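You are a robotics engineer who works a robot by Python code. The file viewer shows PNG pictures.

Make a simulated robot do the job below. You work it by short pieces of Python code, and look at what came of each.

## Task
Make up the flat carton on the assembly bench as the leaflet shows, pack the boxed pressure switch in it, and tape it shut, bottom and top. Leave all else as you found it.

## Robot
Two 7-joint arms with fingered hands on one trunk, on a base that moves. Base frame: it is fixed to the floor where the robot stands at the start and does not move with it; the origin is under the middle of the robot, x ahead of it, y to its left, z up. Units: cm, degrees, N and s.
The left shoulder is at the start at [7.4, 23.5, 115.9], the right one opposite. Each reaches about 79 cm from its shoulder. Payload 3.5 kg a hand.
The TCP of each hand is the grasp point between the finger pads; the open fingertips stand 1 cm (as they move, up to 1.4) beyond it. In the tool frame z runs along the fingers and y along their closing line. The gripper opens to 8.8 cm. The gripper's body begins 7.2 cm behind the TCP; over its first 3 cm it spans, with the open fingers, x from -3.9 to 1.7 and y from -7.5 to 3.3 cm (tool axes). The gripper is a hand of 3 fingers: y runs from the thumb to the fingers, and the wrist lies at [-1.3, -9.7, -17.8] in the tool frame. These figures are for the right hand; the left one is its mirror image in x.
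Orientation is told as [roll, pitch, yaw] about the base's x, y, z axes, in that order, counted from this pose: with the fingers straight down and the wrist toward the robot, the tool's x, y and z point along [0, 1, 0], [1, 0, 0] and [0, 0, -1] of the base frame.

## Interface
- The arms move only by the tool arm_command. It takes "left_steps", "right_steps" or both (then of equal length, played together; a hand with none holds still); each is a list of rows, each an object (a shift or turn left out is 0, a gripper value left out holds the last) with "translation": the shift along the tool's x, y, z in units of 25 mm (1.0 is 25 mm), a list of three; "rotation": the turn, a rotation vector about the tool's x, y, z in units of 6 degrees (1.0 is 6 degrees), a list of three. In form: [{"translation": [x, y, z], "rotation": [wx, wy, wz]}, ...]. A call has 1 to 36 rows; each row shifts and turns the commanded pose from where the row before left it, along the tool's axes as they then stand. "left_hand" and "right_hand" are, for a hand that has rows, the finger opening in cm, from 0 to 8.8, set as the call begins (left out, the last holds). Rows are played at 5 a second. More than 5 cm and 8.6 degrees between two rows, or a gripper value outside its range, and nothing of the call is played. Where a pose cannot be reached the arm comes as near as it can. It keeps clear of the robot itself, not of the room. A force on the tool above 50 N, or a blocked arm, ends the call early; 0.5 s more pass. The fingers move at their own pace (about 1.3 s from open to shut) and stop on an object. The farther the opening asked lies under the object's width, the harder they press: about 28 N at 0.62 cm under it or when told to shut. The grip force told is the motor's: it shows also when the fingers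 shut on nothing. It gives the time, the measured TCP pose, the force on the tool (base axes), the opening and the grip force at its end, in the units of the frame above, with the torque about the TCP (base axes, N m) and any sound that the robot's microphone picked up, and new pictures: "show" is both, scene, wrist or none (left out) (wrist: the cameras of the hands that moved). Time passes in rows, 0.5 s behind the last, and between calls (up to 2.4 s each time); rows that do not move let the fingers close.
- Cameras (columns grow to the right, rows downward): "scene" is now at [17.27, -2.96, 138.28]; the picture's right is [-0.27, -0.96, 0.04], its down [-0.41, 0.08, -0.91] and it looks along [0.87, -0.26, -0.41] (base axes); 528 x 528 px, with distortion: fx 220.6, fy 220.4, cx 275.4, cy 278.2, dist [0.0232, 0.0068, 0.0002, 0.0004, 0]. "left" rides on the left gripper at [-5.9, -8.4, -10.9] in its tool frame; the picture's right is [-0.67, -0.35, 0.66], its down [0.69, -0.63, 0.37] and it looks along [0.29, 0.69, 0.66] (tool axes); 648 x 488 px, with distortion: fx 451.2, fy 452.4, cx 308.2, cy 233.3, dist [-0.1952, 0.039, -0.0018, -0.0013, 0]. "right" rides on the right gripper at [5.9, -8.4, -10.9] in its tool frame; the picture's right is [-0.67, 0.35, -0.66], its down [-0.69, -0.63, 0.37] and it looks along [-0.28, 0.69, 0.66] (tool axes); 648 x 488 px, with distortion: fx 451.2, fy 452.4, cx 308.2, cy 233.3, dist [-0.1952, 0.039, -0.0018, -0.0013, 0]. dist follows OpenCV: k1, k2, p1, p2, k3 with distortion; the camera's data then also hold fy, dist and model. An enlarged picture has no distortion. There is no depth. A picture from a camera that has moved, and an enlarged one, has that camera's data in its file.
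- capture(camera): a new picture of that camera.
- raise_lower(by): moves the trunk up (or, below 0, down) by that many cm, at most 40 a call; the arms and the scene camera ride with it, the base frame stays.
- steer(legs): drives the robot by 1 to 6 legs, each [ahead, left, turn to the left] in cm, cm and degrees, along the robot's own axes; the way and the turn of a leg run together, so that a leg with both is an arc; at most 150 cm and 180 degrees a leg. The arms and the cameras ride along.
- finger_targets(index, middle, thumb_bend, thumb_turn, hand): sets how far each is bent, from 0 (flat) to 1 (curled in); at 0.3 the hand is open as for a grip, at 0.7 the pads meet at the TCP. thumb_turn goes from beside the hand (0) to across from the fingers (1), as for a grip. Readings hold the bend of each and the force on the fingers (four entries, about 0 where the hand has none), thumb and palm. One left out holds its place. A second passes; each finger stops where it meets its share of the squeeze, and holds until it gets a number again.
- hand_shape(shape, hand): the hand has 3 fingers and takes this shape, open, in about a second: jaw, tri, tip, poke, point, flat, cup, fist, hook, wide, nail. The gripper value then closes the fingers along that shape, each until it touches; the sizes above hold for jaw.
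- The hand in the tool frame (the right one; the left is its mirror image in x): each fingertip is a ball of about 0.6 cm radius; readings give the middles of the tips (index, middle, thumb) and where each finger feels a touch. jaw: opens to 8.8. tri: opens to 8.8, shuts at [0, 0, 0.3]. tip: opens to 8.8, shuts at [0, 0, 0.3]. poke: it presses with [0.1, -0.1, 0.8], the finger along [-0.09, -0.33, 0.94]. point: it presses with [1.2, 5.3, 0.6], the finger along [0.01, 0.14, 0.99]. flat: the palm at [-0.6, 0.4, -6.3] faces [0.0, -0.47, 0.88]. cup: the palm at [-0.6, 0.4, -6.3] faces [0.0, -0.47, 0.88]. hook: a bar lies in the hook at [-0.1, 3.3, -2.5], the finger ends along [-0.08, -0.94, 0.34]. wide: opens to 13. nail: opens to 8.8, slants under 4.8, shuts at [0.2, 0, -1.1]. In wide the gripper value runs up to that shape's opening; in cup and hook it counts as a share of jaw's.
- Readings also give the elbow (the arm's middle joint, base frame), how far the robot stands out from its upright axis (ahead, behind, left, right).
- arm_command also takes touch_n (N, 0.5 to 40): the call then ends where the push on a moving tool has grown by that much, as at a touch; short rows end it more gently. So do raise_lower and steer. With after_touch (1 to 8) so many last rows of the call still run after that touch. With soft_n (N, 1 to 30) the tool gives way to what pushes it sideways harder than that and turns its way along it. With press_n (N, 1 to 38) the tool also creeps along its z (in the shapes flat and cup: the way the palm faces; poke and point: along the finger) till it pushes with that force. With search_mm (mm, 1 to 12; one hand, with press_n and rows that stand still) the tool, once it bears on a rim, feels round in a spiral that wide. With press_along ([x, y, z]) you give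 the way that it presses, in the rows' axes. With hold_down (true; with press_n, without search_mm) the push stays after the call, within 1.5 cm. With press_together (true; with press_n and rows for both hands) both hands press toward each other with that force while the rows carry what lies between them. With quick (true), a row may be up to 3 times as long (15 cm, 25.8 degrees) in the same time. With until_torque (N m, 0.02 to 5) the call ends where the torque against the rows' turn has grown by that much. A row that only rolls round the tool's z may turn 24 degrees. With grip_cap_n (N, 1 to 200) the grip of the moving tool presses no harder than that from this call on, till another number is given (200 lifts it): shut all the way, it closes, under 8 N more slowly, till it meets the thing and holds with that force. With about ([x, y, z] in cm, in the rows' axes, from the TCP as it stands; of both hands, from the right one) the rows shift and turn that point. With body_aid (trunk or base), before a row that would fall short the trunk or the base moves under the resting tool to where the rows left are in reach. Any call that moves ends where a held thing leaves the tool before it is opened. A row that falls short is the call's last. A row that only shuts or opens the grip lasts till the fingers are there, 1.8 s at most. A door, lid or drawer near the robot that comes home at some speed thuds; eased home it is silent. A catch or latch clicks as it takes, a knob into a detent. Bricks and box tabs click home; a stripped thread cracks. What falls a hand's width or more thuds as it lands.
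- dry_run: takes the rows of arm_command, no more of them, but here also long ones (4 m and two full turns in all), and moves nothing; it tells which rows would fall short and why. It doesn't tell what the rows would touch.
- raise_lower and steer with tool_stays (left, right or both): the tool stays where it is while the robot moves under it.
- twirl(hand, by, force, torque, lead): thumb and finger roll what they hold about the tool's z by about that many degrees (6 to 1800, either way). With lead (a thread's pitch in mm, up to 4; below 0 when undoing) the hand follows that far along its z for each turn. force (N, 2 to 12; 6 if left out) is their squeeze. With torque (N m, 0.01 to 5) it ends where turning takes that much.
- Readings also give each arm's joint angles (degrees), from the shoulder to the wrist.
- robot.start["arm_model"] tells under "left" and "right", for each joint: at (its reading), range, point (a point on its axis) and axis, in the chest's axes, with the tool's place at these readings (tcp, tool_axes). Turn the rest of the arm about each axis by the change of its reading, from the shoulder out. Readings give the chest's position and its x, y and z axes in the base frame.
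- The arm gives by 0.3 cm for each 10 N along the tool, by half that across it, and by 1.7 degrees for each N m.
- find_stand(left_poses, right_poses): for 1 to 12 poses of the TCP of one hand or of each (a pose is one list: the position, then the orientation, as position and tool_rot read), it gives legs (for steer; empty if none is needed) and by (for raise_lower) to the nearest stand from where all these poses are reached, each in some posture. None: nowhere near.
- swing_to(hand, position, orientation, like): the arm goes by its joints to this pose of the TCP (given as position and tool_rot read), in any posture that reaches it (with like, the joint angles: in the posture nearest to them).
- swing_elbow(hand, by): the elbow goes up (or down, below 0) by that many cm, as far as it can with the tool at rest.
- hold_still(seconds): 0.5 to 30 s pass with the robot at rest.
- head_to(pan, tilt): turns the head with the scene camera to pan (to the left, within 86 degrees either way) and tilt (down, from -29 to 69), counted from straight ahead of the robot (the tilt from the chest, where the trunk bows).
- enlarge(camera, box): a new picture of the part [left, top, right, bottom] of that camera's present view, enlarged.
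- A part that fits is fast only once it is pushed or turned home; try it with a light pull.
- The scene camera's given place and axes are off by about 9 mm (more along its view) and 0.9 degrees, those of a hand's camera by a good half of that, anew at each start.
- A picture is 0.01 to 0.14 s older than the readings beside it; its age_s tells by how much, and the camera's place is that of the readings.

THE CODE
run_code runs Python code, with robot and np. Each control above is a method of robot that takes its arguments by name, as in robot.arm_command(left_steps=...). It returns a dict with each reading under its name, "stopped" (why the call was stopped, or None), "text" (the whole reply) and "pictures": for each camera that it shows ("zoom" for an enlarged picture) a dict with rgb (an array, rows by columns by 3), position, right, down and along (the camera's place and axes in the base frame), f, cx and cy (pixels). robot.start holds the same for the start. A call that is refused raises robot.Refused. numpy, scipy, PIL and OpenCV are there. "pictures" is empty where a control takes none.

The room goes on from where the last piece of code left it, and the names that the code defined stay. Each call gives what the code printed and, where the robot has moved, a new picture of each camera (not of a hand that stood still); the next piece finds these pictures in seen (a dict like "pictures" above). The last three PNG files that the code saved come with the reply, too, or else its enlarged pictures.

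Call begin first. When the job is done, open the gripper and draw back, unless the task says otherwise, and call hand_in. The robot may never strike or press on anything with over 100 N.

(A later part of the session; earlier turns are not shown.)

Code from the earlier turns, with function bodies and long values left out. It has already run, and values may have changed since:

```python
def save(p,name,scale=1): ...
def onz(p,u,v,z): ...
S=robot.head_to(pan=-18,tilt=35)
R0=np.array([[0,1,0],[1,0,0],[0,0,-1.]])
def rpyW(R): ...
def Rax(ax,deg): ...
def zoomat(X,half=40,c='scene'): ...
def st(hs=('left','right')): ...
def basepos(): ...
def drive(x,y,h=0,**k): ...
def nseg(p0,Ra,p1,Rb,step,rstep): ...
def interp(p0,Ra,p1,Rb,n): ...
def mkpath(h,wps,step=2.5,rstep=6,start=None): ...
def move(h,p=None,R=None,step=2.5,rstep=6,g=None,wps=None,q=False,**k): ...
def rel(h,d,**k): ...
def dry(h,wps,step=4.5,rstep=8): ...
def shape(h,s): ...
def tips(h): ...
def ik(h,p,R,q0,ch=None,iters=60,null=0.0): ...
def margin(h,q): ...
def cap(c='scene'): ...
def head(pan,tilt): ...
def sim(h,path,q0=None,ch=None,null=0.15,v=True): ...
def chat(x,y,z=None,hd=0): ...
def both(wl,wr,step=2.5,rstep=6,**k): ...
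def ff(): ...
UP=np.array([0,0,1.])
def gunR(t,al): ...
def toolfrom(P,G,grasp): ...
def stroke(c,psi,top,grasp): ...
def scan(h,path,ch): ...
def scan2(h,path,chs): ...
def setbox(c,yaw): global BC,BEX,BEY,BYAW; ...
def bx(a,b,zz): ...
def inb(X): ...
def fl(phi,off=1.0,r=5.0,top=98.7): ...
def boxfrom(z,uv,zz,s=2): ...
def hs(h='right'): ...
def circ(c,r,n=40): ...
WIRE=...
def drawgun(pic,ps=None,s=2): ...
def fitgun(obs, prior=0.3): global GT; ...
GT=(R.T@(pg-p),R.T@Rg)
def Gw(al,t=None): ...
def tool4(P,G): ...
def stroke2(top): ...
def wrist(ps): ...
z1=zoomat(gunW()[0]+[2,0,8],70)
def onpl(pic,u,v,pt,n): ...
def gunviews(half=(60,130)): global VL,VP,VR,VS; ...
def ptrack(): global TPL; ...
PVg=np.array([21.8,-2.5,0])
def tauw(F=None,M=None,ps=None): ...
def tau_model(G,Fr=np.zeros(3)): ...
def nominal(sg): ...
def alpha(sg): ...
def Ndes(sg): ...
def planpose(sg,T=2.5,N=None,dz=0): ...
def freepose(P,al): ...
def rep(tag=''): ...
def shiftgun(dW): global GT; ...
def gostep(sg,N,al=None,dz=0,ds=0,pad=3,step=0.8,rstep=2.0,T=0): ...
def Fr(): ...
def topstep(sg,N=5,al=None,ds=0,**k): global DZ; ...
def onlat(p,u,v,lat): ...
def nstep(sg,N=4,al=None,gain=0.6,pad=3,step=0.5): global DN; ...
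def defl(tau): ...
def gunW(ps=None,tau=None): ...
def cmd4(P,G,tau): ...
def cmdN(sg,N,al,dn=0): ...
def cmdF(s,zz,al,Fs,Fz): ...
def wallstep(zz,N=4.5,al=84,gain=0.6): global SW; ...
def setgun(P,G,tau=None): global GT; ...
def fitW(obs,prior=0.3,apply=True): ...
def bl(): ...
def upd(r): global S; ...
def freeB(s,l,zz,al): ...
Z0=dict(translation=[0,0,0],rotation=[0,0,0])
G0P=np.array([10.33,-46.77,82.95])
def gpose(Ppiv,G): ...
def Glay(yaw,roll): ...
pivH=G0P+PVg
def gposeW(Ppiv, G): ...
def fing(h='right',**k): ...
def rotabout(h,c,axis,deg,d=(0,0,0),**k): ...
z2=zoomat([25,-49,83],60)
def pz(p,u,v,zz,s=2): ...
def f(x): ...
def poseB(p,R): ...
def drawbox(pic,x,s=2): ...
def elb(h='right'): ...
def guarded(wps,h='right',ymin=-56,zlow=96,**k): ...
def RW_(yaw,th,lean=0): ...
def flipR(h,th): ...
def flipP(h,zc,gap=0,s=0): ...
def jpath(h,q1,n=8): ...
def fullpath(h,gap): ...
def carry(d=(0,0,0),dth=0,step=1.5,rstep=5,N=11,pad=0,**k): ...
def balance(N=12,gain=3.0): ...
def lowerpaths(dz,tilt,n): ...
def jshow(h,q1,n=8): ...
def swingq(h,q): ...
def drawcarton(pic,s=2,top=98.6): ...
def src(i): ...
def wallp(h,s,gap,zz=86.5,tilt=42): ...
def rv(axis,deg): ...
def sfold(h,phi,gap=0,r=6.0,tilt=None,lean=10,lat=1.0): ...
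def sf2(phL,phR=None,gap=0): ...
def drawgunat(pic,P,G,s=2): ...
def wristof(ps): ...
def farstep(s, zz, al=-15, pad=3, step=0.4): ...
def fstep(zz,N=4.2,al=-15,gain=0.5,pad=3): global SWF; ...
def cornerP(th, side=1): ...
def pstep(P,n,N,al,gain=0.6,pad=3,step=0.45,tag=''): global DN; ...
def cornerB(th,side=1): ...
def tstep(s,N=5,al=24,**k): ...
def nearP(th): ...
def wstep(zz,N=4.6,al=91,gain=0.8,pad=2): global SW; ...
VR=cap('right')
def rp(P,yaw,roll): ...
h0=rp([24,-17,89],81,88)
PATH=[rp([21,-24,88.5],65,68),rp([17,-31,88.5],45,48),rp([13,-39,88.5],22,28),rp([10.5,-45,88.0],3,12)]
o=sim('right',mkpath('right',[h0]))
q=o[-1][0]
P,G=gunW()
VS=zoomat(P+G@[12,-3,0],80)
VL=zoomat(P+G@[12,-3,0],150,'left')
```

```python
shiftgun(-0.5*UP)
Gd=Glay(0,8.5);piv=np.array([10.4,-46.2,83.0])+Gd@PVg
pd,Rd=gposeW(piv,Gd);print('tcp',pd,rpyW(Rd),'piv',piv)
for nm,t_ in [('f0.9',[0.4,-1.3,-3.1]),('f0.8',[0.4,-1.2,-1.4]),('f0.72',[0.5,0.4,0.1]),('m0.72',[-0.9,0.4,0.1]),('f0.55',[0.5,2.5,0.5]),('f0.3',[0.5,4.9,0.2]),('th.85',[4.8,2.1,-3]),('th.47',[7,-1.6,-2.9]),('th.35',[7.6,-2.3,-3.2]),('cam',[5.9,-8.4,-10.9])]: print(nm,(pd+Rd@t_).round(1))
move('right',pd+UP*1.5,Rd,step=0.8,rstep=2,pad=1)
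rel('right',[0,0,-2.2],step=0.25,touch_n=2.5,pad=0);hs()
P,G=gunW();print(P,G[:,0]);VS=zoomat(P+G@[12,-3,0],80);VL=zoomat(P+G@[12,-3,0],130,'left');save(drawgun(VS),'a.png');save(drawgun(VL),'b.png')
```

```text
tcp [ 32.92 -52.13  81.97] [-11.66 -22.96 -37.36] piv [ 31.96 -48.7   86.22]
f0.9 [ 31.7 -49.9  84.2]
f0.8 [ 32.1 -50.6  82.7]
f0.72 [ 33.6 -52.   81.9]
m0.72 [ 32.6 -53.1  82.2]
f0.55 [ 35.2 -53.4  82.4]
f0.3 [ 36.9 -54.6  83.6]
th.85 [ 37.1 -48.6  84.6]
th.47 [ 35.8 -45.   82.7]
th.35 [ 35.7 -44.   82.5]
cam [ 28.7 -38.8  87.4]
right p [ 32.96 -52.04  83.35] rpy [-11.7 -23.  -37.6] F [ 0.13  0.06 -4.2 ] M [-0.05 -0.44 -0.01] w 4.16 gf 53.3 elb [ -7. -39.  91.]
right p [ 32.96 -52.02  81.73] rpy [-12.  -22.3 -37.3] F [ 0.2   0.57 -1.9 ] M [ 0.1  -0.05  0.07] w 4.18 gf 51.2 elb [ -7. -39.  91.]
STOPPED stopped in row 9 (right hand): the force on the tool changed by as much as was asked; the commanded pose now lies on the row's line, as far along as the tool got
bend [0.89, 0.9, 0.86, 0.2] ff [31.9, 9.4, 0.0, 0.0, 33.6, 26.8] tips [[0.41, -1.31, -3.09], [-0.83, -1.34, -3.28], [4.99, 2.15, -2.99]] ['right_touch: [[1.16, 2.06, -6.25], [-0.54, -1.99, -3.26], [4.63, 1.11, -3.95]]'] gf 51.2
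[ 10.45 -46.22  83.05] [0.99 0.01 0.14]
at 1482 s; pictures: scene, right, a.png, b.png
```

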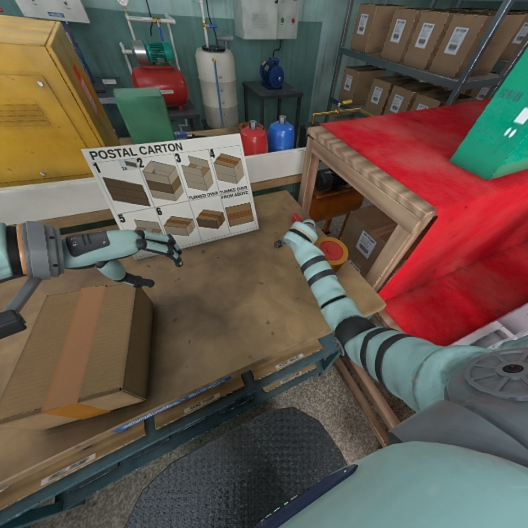

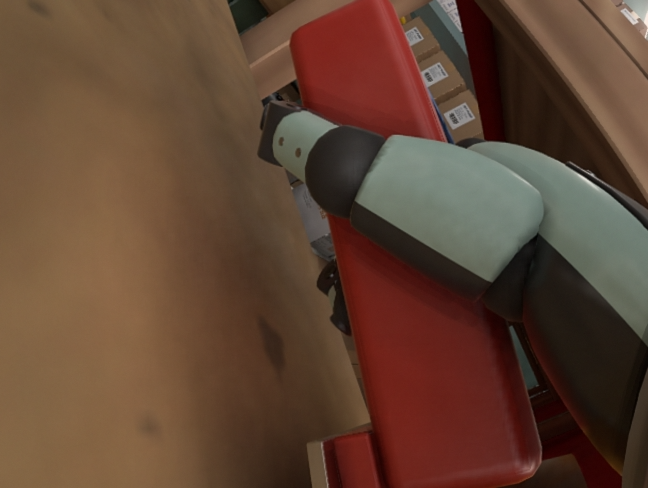

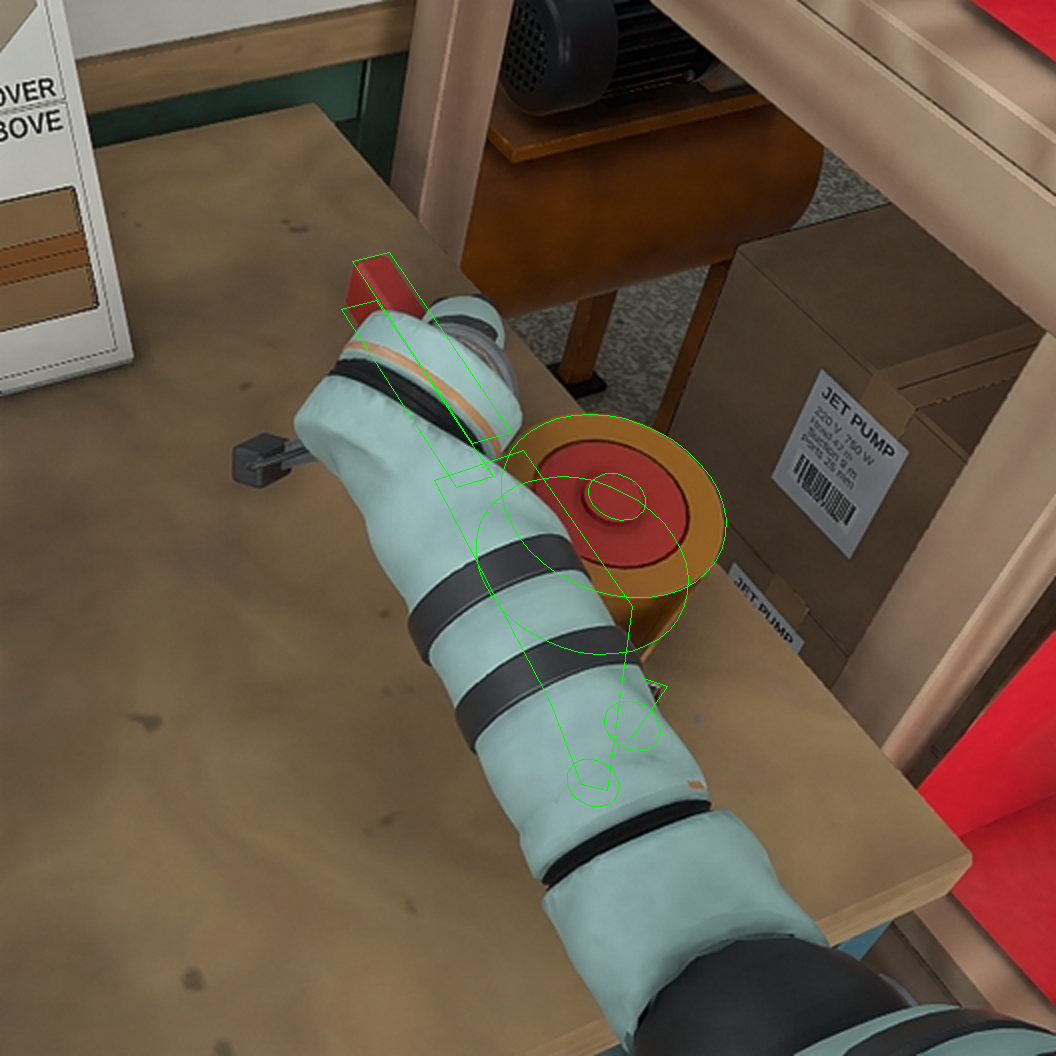

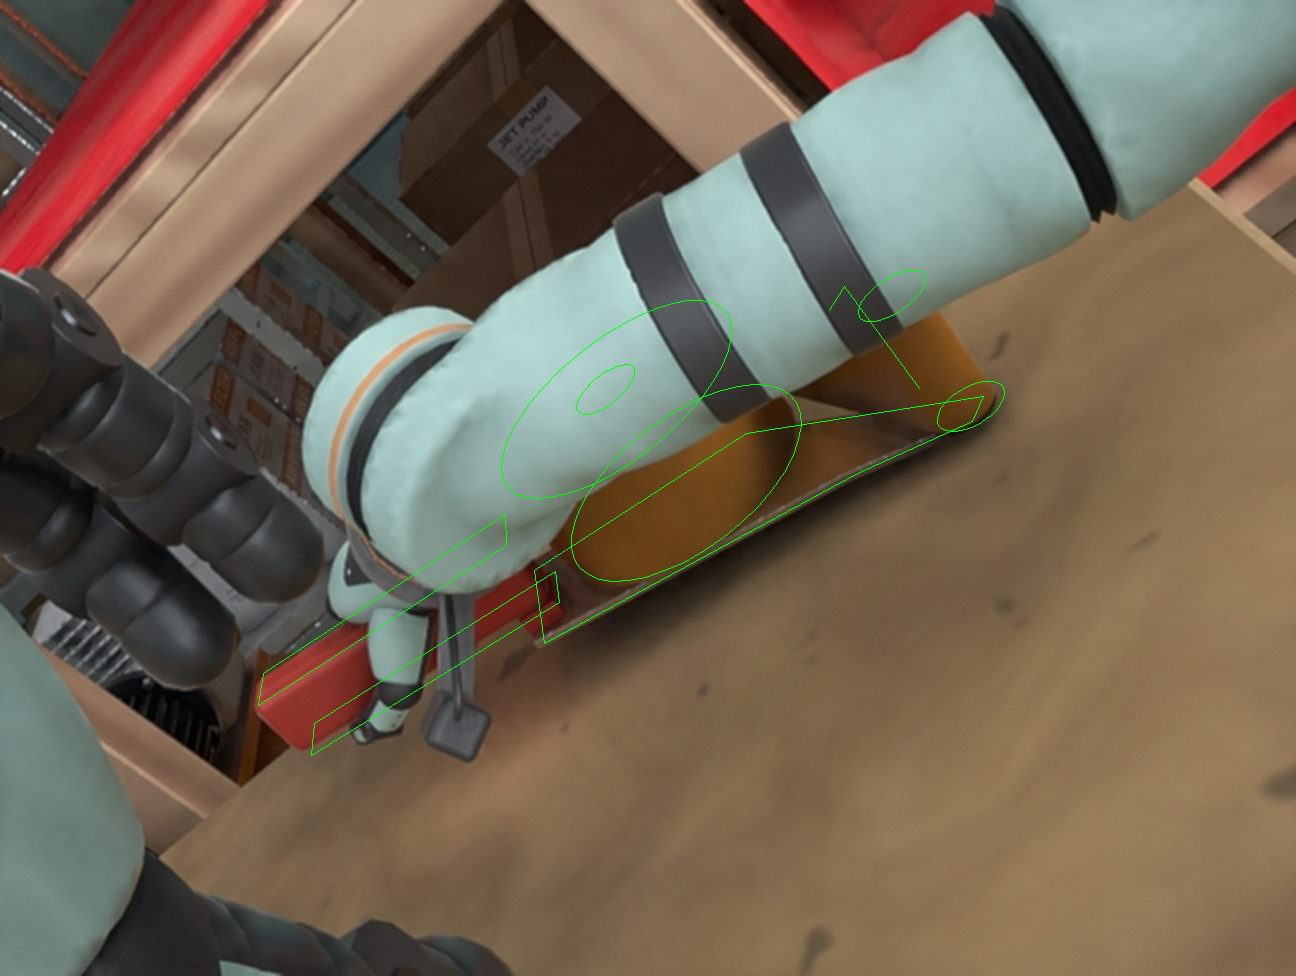

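```python
rotabout('right',[10.4,-46.2,80],[0,1,0],1.7,step=0.3,rstep=0.6,pad=2)
fing(thumb_bend=0.7)
fing(thumb_bend=0.4)
fing(index=0.85,middle=0.85)
fing(index=0.80,middle=0.80)
VL=zoomat([22,-49,83],130,'left');save(drawgunat(VL,G0P,np.eye(3)),'b.png');VS=zoomat([22,-49,83],70);save(drawgunat(VS,G0P,np.eye(3)),'a.png')
```

```text
right p [ 33.02 -51.84  80.99] rpy [-13.  -21.3 -36.9] F [-0.06  0.13 -2.3 ] M [ 0.1  -0.02  0.05] w 4.11 gf 50.5 elb [ -6. -39.  92.]
{'thumb_bend': 0.7} bend [0.89, 0.9, 0.36, 0.25] ff [16.8, 8.6, 0.0, 0.0, 0.3, 15.9] F [ 0.3  0.1 -4.2] tips [[31.9, -49.6, 83.2], [31.0, -50.4, 83.6], [35.8, -44.2, 81.3]] 
{'thumb_bend': 0.4} bend [0.89, 0.9, 0.39, 0.23] ff [18.1, 8.2, 0.1, 0.0, 0.1, 16.8] F [ 1.3 -0.2 -3.4] tips [[31.9, -49.6, 83.2], [31.0, -50.4, 83.6], [35.3, -43.3, 81.4]] 
{'index': 0.85, 'middle': 0.85} bend [0.85, 0.85, 0.38, 0.3] ff [0.1, 0.0, 0.1, 0.1, 0.2, 0.0] F [-0.4 -0.4  0.8] tips [[32.0, -50.1, 82.5], [31.4, -50.9, 82.9], [35.4, -43.4, 81.3]] 
{'index': 0.8, 'middle': 0.8} bend [0.8, 0.8, 0.37, 0.3] ff [0.0, 0.0, 0.0, 0.1, 0.3, 0.0] F [-0.3 -0.6  1. ] tips [[32.4, -50.4, 81.6], [31.8, -51.4, 82.2], [35.4, -43.4, 81.3]]
at 1487 s; pictures: scene, right, b.png, a.png
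```

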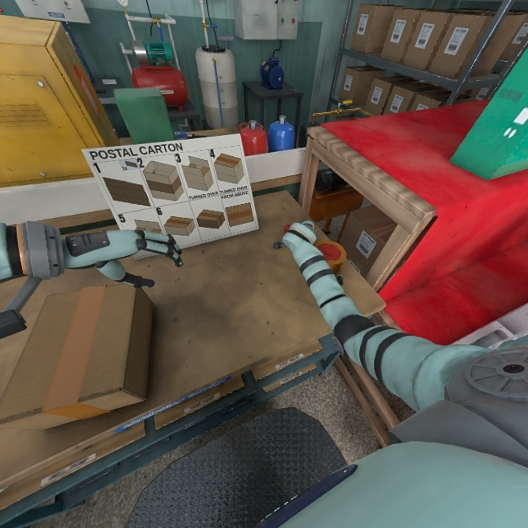

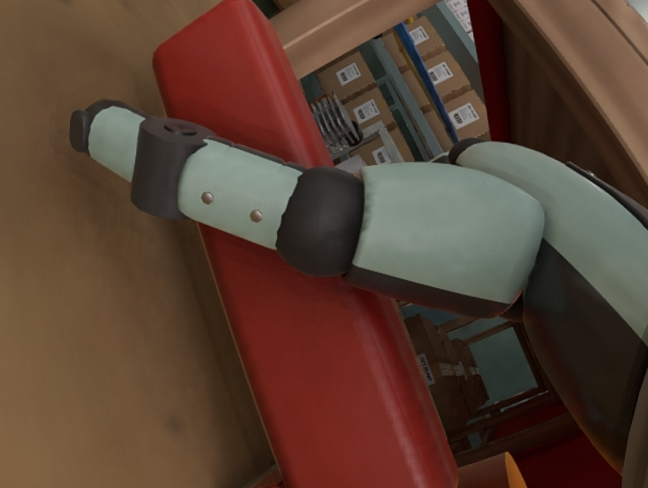

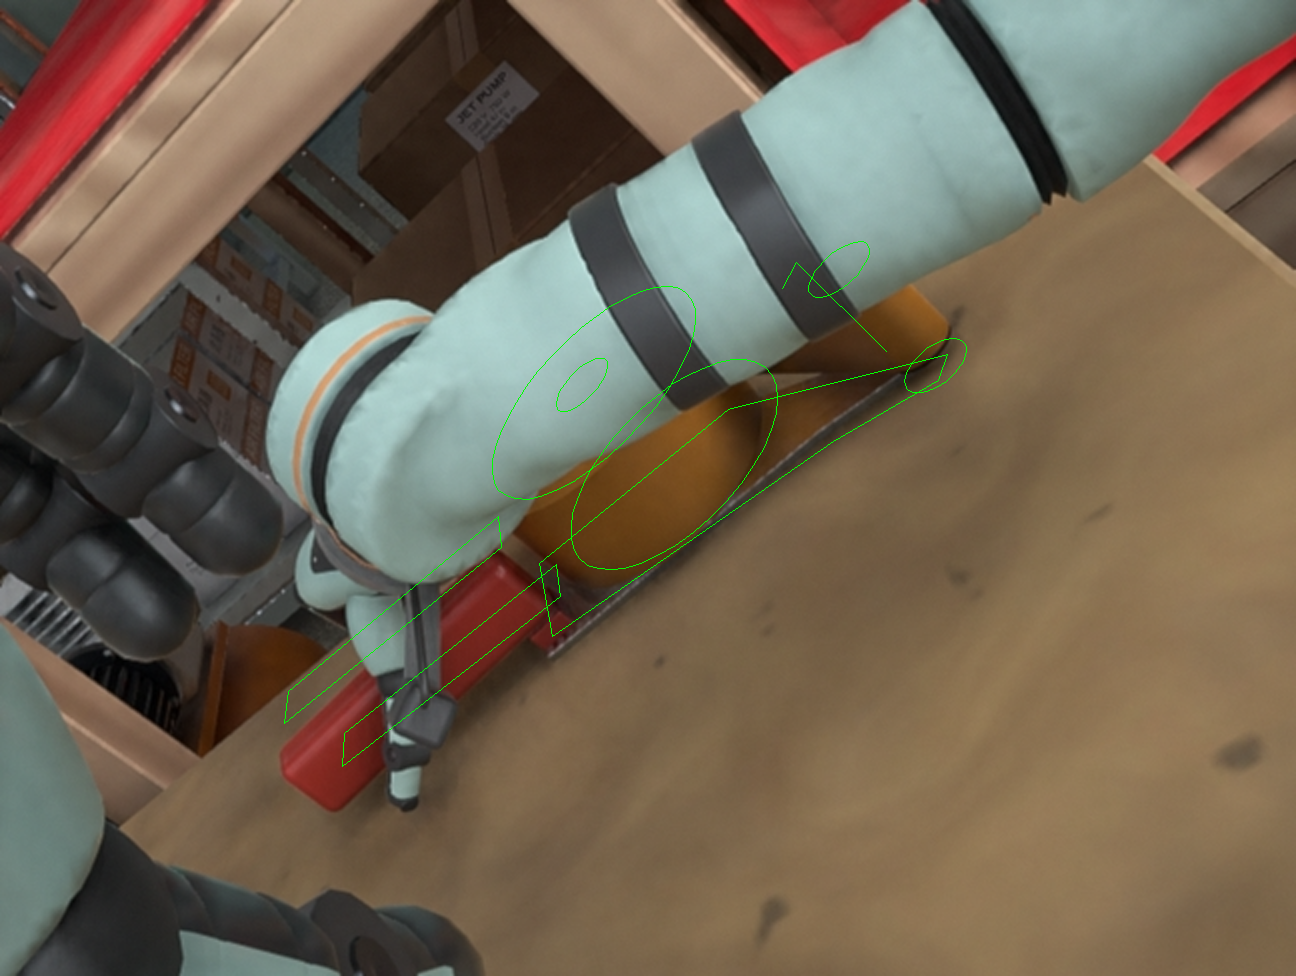

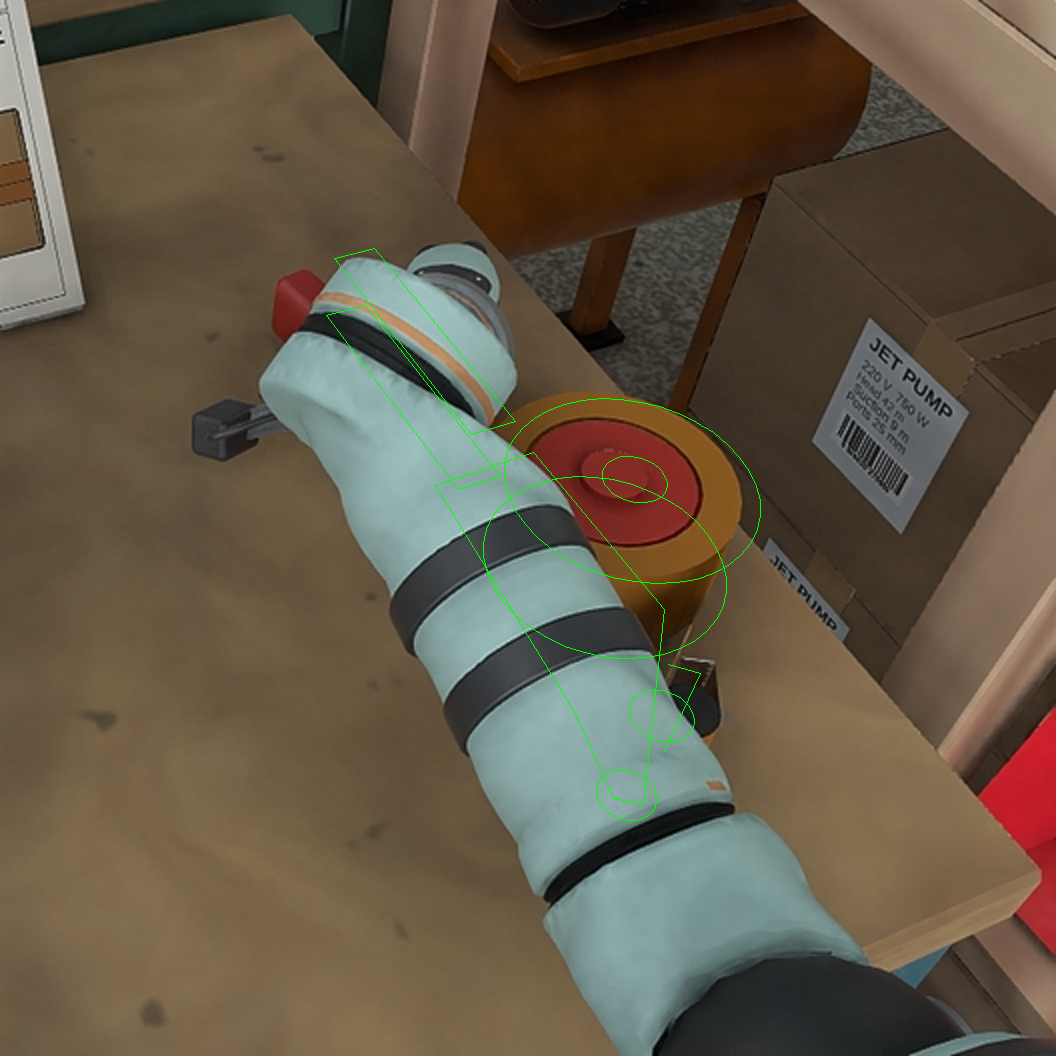

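```python
rel('right',[0,0,0.4],step=0.2,touch_n=4,pad=1,q=True)
fing(index=0.6,middle=0.6)
fing(index=0.42,middle=0.42)
rel('right',[0,0.3,7],step=0.8,touch_n=4,pad=1);print(S['right_finger forces'])
if not S['stopped']:
    move('right',[22,-32,103],Rax('z',-15)@R0,step=2.5,rstep=6)
    shape('right','jaw')
VS=zoomat([24,-49,83],55);save(drawgunat(VS,G0P,np.eye(3)),'a.png')
```

```text
{'index': 0.6, 'middle': 0.6} bend [0.62, 0.61, 0.39, 0.25] ff [0.0, 0.0, 0.0, 0.0, 0.0, 0.0] F [-0.8  0.3  1.2] tips [[34.7, -52.5, 81.7], [33.8, -53.5, 82.0], [35.4, -43.4, 81.8]] 
{'index': 0.42, 'middle': 0.42} bend [0.42, 0.42, 0.39, 0.26] ff [0.0, 0.0, 0.1, 0.0, 0.0, 0.0] F [ 0.2 -0.4  0. ] tips [[36.3, -53.7, 82.5], [35.4, -54.7, 82.8], [35.4, -43.4, 81.8]] 
right p [ 33.06 -51.65  88.46] rpy [-12.7 -21.8 -37. ] F [-0.38  0.13  0.8 ] M [-0.04 -0.01  0.  ] w 8.87 gf 0.0 elb [ -5. -38.  92.]
[0.0, 0.1, 0.0, 0.1, 0.0, 0.0]
right p [ 21.92 -32.07 102.94] rpy [ -0.1  -0.2 -15.2] F [ 0.07  0.19 -0.4 ] M [0.   0.   0.04] w 8.86 gf 0.0 elb [ -2. -26.  96.]
at 1498 s; pictures: scene, right, a.png
```

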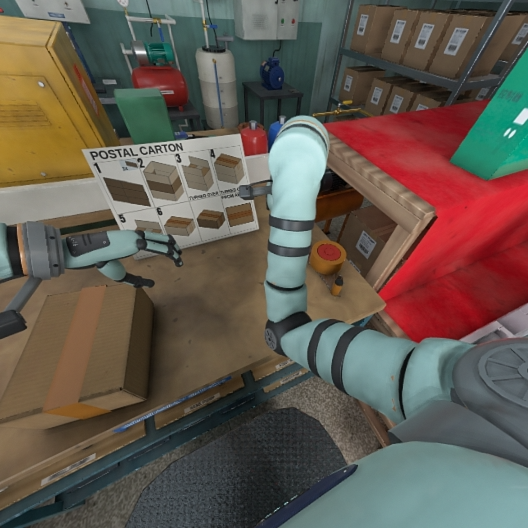

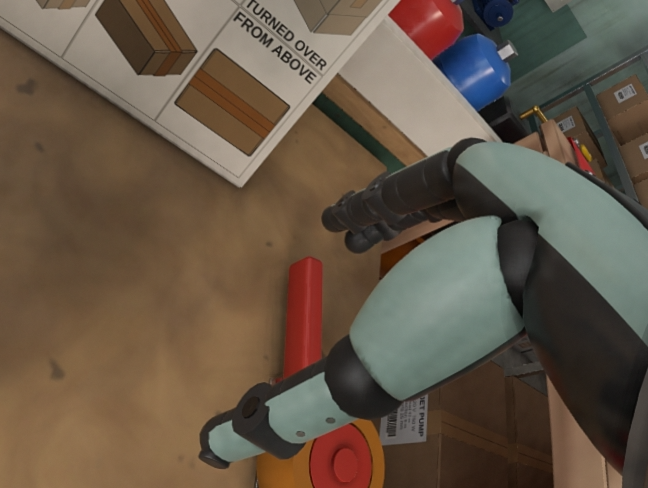

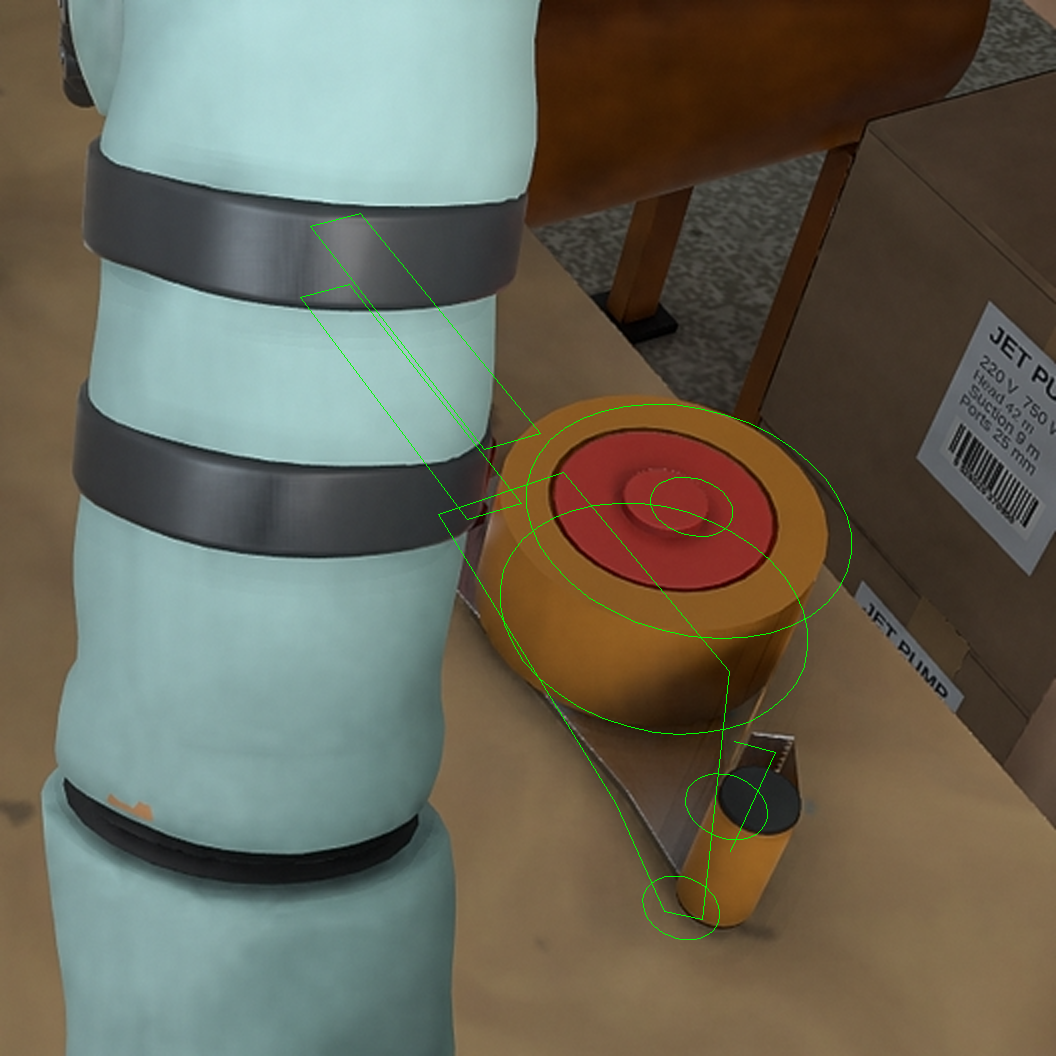

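```python
ro=onz(VS,760/2,800/2,85.6);hu=onz(VS,666/2,499/2,85.79);he=onz(cap('right'),306,259,84.65)
d=hu-ro;yaw=np.degrees(np.arctan2(d[1],d[0])-np.arctan2(-5.74,10.71))
print('roller',ro,ro[:2]-G0P[:2],'hub',hu,hu[:2]-[21.04,-52.51],'handle end',he,he[:2]-(G0P[:2]+[29.3,-2.3]),'yaw',yaw)
both([([10,22,112],Rax('z',-35)@R0)],[([12,-34,110],Rax('z',0)@R0)],grip={'left':8.8,'right':8.8})
drive(-52,0,0);st()
head(0,35)
z1=zoomat(bx(0,0,86),45);z2=zoomat([24,-49,83],45);z3=zoomat([50,-16,93],70)
save(z1,'a.png',2);save(z2,'b.png',1.5);save(z3,'c.png',2)
print(S['stops so far'])
```

```text
roller [ 10.11 -47.84  85.6 ] [-0.22 -1.07] hub [ 21.6  -51.9   85.79] [0.56 0.61] handle end [ 38.52 -44.33  84.65] [-1.11  4.74] yaw 8.722874259401213
!!! ["right hand out of reach, approached as far as the arm can: row 3 (row 3: the arm would meet the robot's body; short by 0.9 cm and 1.0 degrees)"]
Traceback (most recent call last):
  File "code300", line 4, in <module>
    both([([10,22,112],Rax('z',-35)@R0)],[([12,-34,110],Rax('z',0)@R0)],grip={'left':8.8,'right':8.8})
    ~~~~^^^^^^^^^^^^^^^^^^^^^^^^^^^^^^^^^^^^^^^^^^^^^^^^^^^^^^^^^^^^^^^^^^^^^^^^^^^^^^^^^^^^^^^^^^^^^^
  File "code44", line 9, in both
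    play({'left':PL,'right':PR},**k);st()
    ~~~~^^^^^^^^^^^^^^^^^^^^^^^^^^^^
  File "code23", line 13, in play
    print('!!!',[l for l in S['text'].split('\n') if 'out of reach' in l]); raise RuntimeError('out of reach')
                                                                            ^^^^^^^^^^^^^^^^^^^^^^^^^^^^^^^^^^
RuntimeError: out of reach
at 1499 s; pictures: scene, right, left
```

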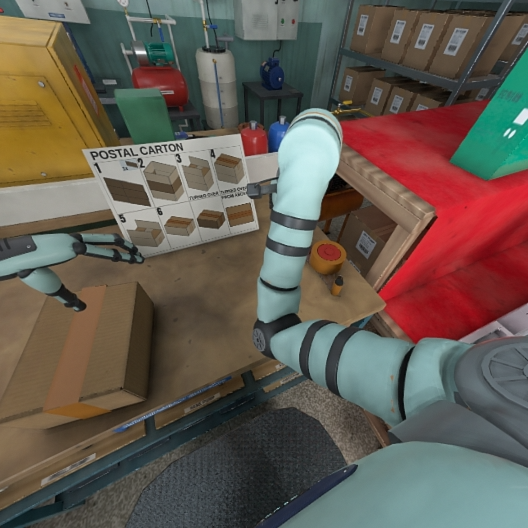

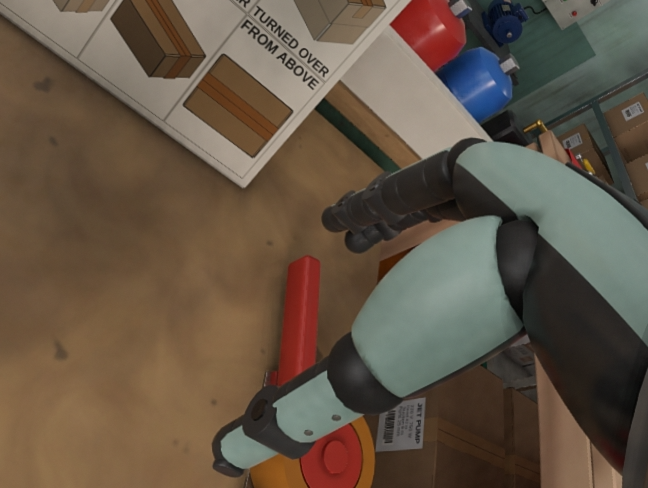

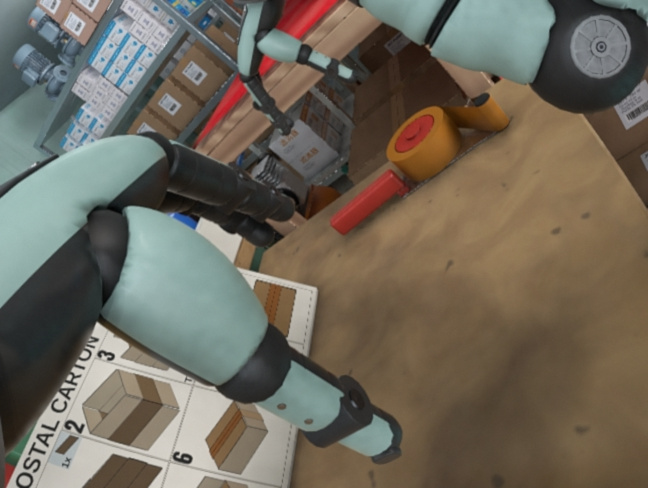

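```python
upd(robot.swing_elbow(hand='right',by=10));st('right');print(S['right_joint angles'])
Rn=Rax('z',0)@Rax('y',-12)@R0
w=[([33,-39,92],Rn),([36.3,-40.3,83.4],Rn),([36.3,-46.4,83.4],Rn)]
sim('right',mkpath('right',w));dry('right',w)
```

```text
right p [ 20.37 -32.39 104.12] rpy [ -0.1   0.  -12.8] F [1.3  0.08 0.  ] M [-0.02  0.02  0.01] w 8.68 gf 0.1 elb [ -2. -23.  97.]
[56.5, -14.0, 24.9, 121.6, 42.1, -165.5, 60.0]
right worst err 0.01 min margin 12 end q [ 39.  40. -14.  69.  50. -55.  26.] elbow [ -6. -50.  98.]
every row is in reach
right fingertips at the last pose, as now bent (base frame): [[250.5, -73.2, 84.0], [251.2, -74.4, 84.0], [241.5, -76.8, 82.1]]
at 1500 s; pictures: scene
```

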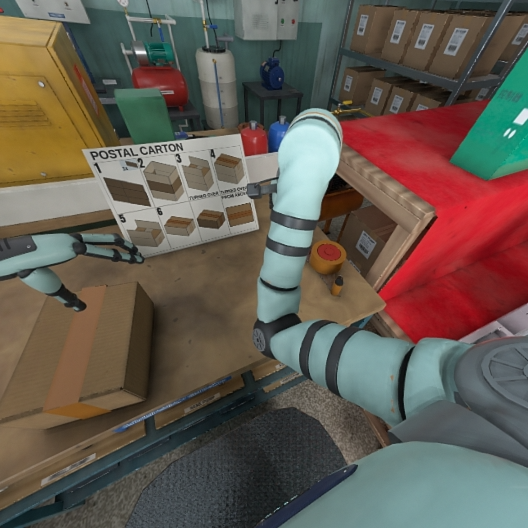

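```python
upd(robot.arm_command(right_steps=[Z0]*6,right_hand=0.3,grip_cap_n=20))
move('right',wps=w[:1],step=2,rstep=4)
move('right',wps=w[1:2],step=0.8,touch_n=4,pad=1);print(tips('right'),S['right_joint angles'])
save(drawgunat(cap('right'),G0P,np.eye(3)),'a.png')
```

```text
right p [ 32.94 -39.07  91.94] rpy [ -0.1 -11.6   0.1] F [ 0.09 -0.03  0.6 ] M [ 0.   -0.02  0.02] w 0.21 gf 0.1 elb [ -5. -43.  94.]
right p [ 36.27 -40.23  83.49] rpy [  0.  -12.2  -0. ] F [-0.13 -0.69  0.9 ] M [-0.02 -0.03  0.  ] w 0.21 gf 0.1 elb [ -5. -43.  94.]
[[ 37.19 -39.77  83.23]
 [ 36.99 -41.11  83.24]
 [ 35.56 -40.24  82.98]] [37.8, 23.7, -0.1, 76.1, 36.6, -66.7, 24.9]
at 1513 s; pictures: scene, right, a.png
```

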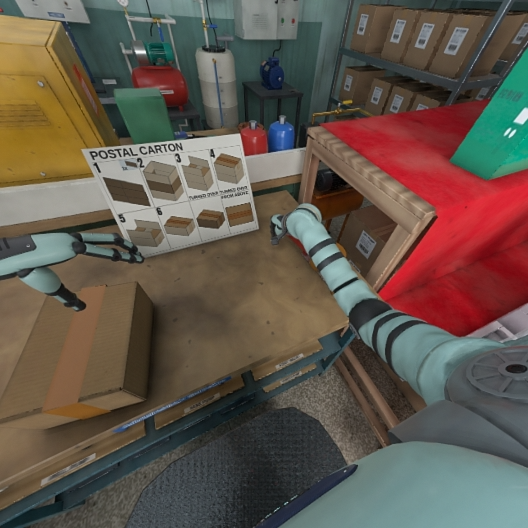

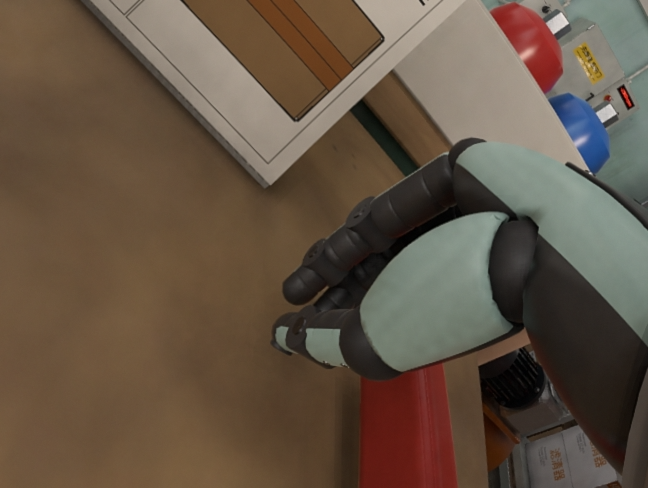

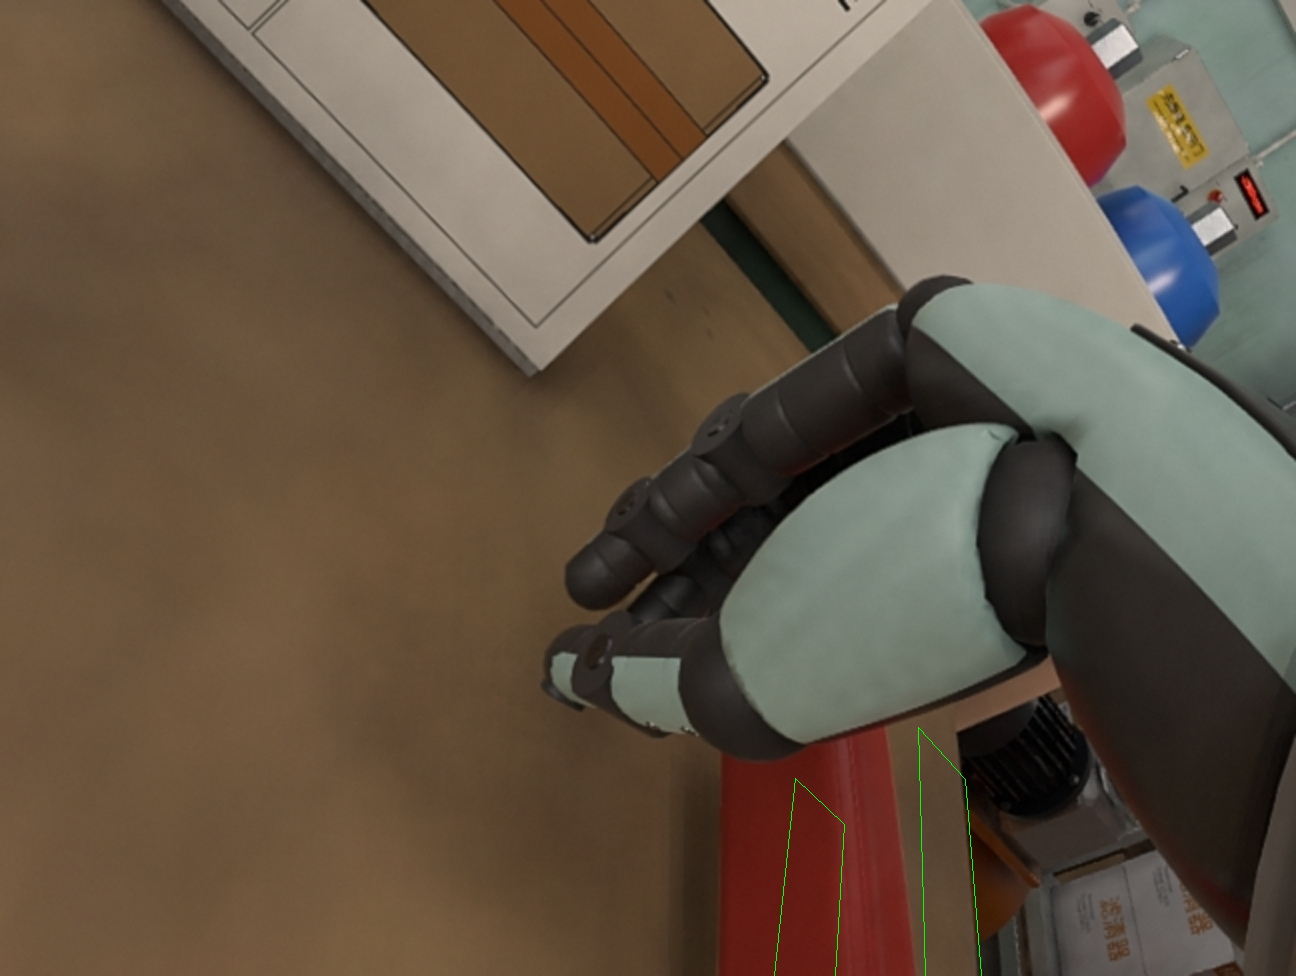

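```python
move('right',[36.3,-46.0,83.4],Rn,step=0.35,touch_n=6,pad=2);print(S['right_finger forces'])
move('right',wps=[([36.3,-44.8,83.6],Rn),([34,-42,93],Rn),([29,-26,100],Rax('y',-20)@R0)],step=1.5,g=None)
upd(robot.arm_command(right_steps=[Z0]*6,right_hand=8.8))
VS=zoomat([24,-49,83],55);save(drawgunat(VS,G0P,np.eye(3)),'a.png')
VL=zoomat([24,-49,83],110,'left');save(drawgunat(VL,G0P,np.eye(3)),'b.png')
```

```text
right p [ 36.45 -45.98  83.18] rpy [  0.1 -12.5   0.2] F [-0.02  1.17 -0.5 ] M [-0.02 -0.03 -0.02] w 0.25 gf 0.0 elb [ -6. -46.  95.]
[0.0, 0.4, 0.0, 0.1, 0.1, 0.1]
right p [ 29.13 -25.84 100.18] rpy [  0.1 -20.   -0.4] F [-0.31  0.32  0.4 ] M [ 0.03  0.01 -0.01] w 0.32 gf 0.0 elb [ -4. -37.  93.]
at 1524 s; pictures: scene, right, a.png, b.png
```

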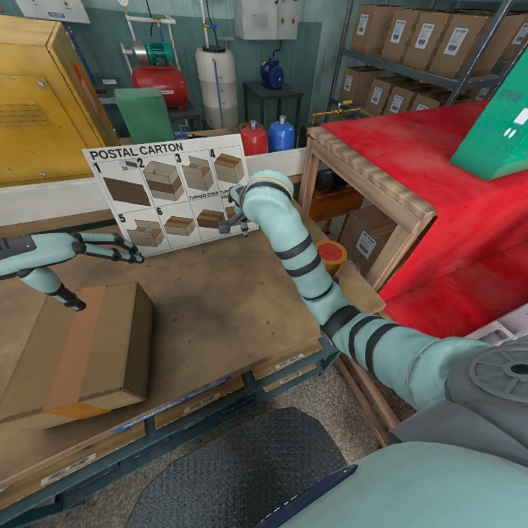

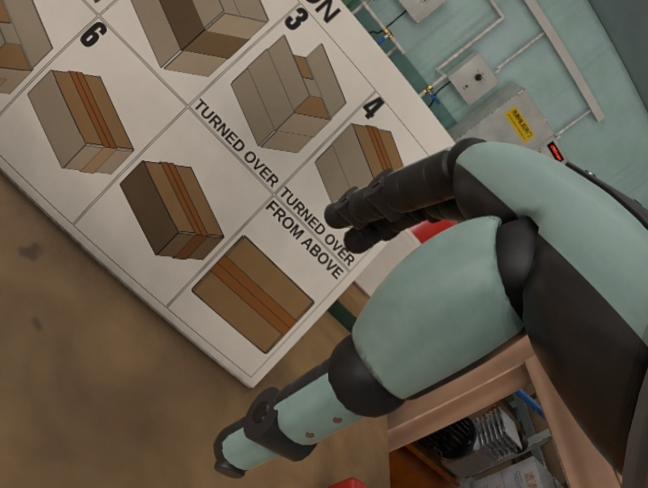

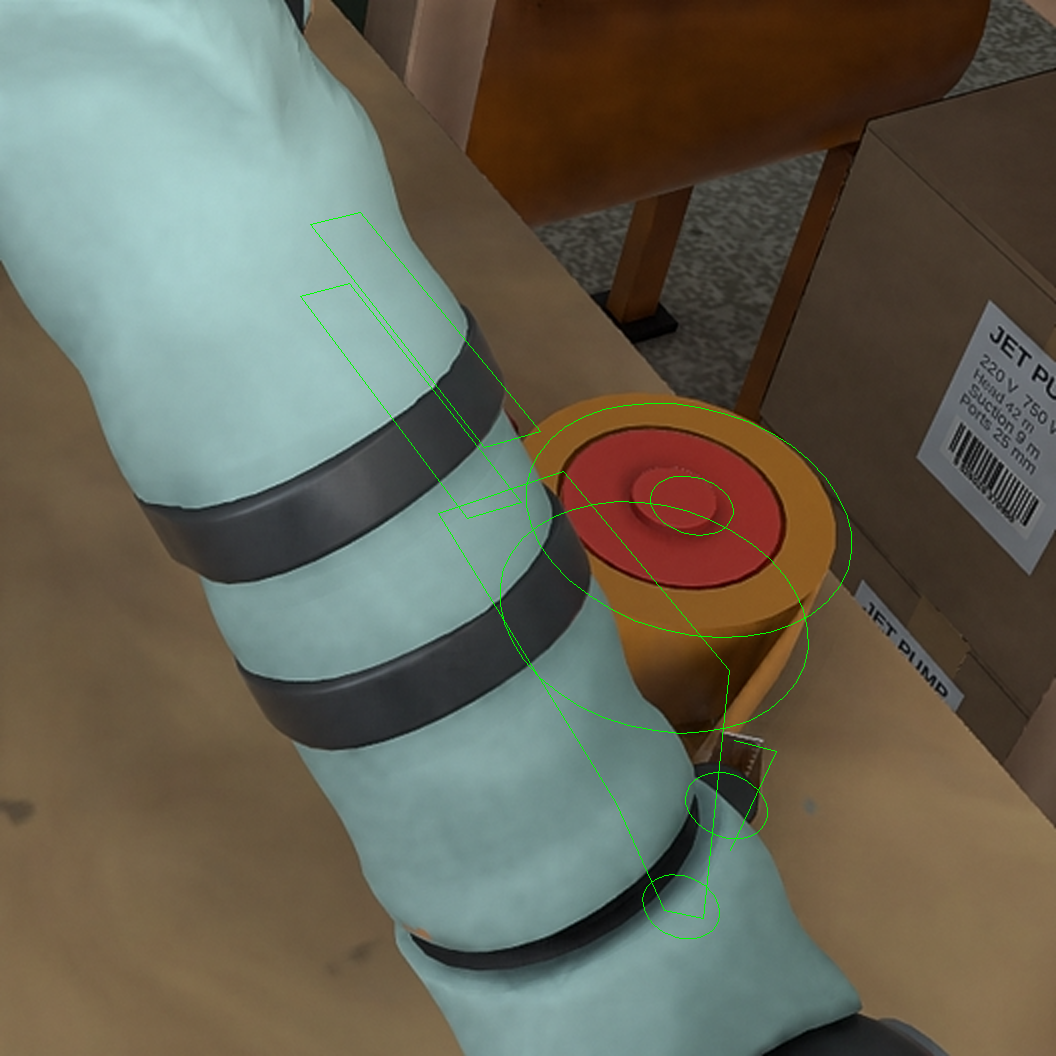

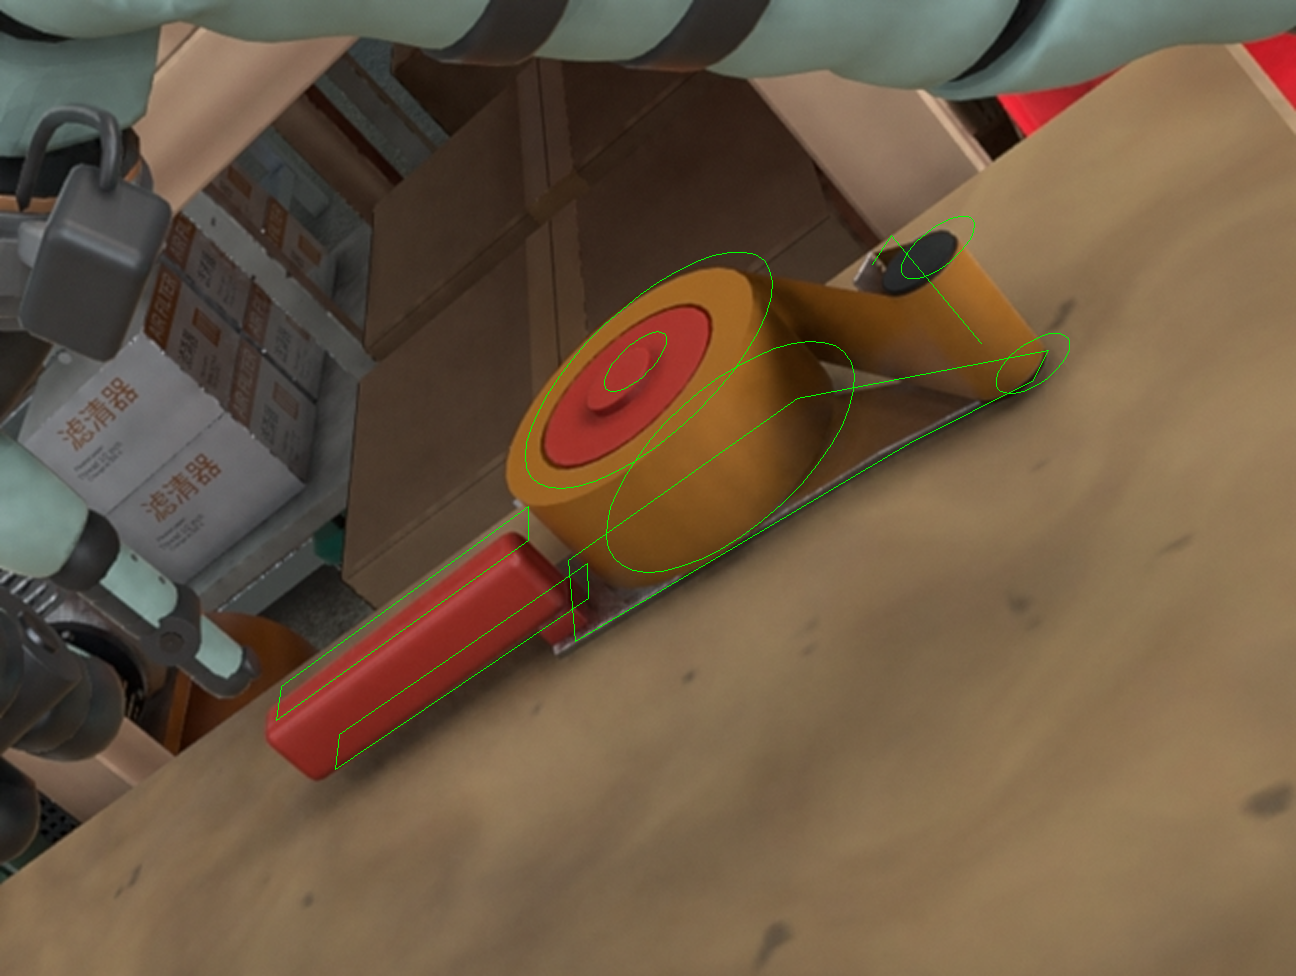

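```python
r=robot.raise_lower(by=6); upd(r); print(r['stopped'])
try:
    st()
except Exception as e: print('st',e)
r=drive(-52,0,0)
try:
    st()
except Exception as e: print('st',e)
head(0,35)
```

```text
None
left p [ 11.74  -1.15 113.22] rpy [ -1.4 -19.4 -69.4] F [ 0.15 -0.48  0.6 ] M [-0.04  0.    0.01] w 8.8 gf 0.1 elb [ -6.  38. 120.]
right p [ 29.15 -25.96 105.94] rpy [  0.2 -19.7  -0.3] F [-0.22  0.6   0.5 ] M [-0.02  0.02  0.03] w 8.79 gf 0.0 elb [ -6. -29.  99.]
base [-52.19  -0.28   0.2 ] None
left p [-10.96   8.07 113.17] rpy [ -1.6 -19.4 -69.4] F [ 0.22  0.03 -0.2 ] M [ 0.    0.01 -0.01] w 8.8 gf 0.0 elb [-28.  47. 119.]
right p [  6.45 -16.55 106.16] rpy [  0.1 -19.7  -0.4] F [ 0.13  0.06 -0.2 ] M [-0.02  0.01 -0.04] w 8.79 gf 0.0 elb [-29. -20.  99.]
at 1529 s; pictures: scene, right, left
```

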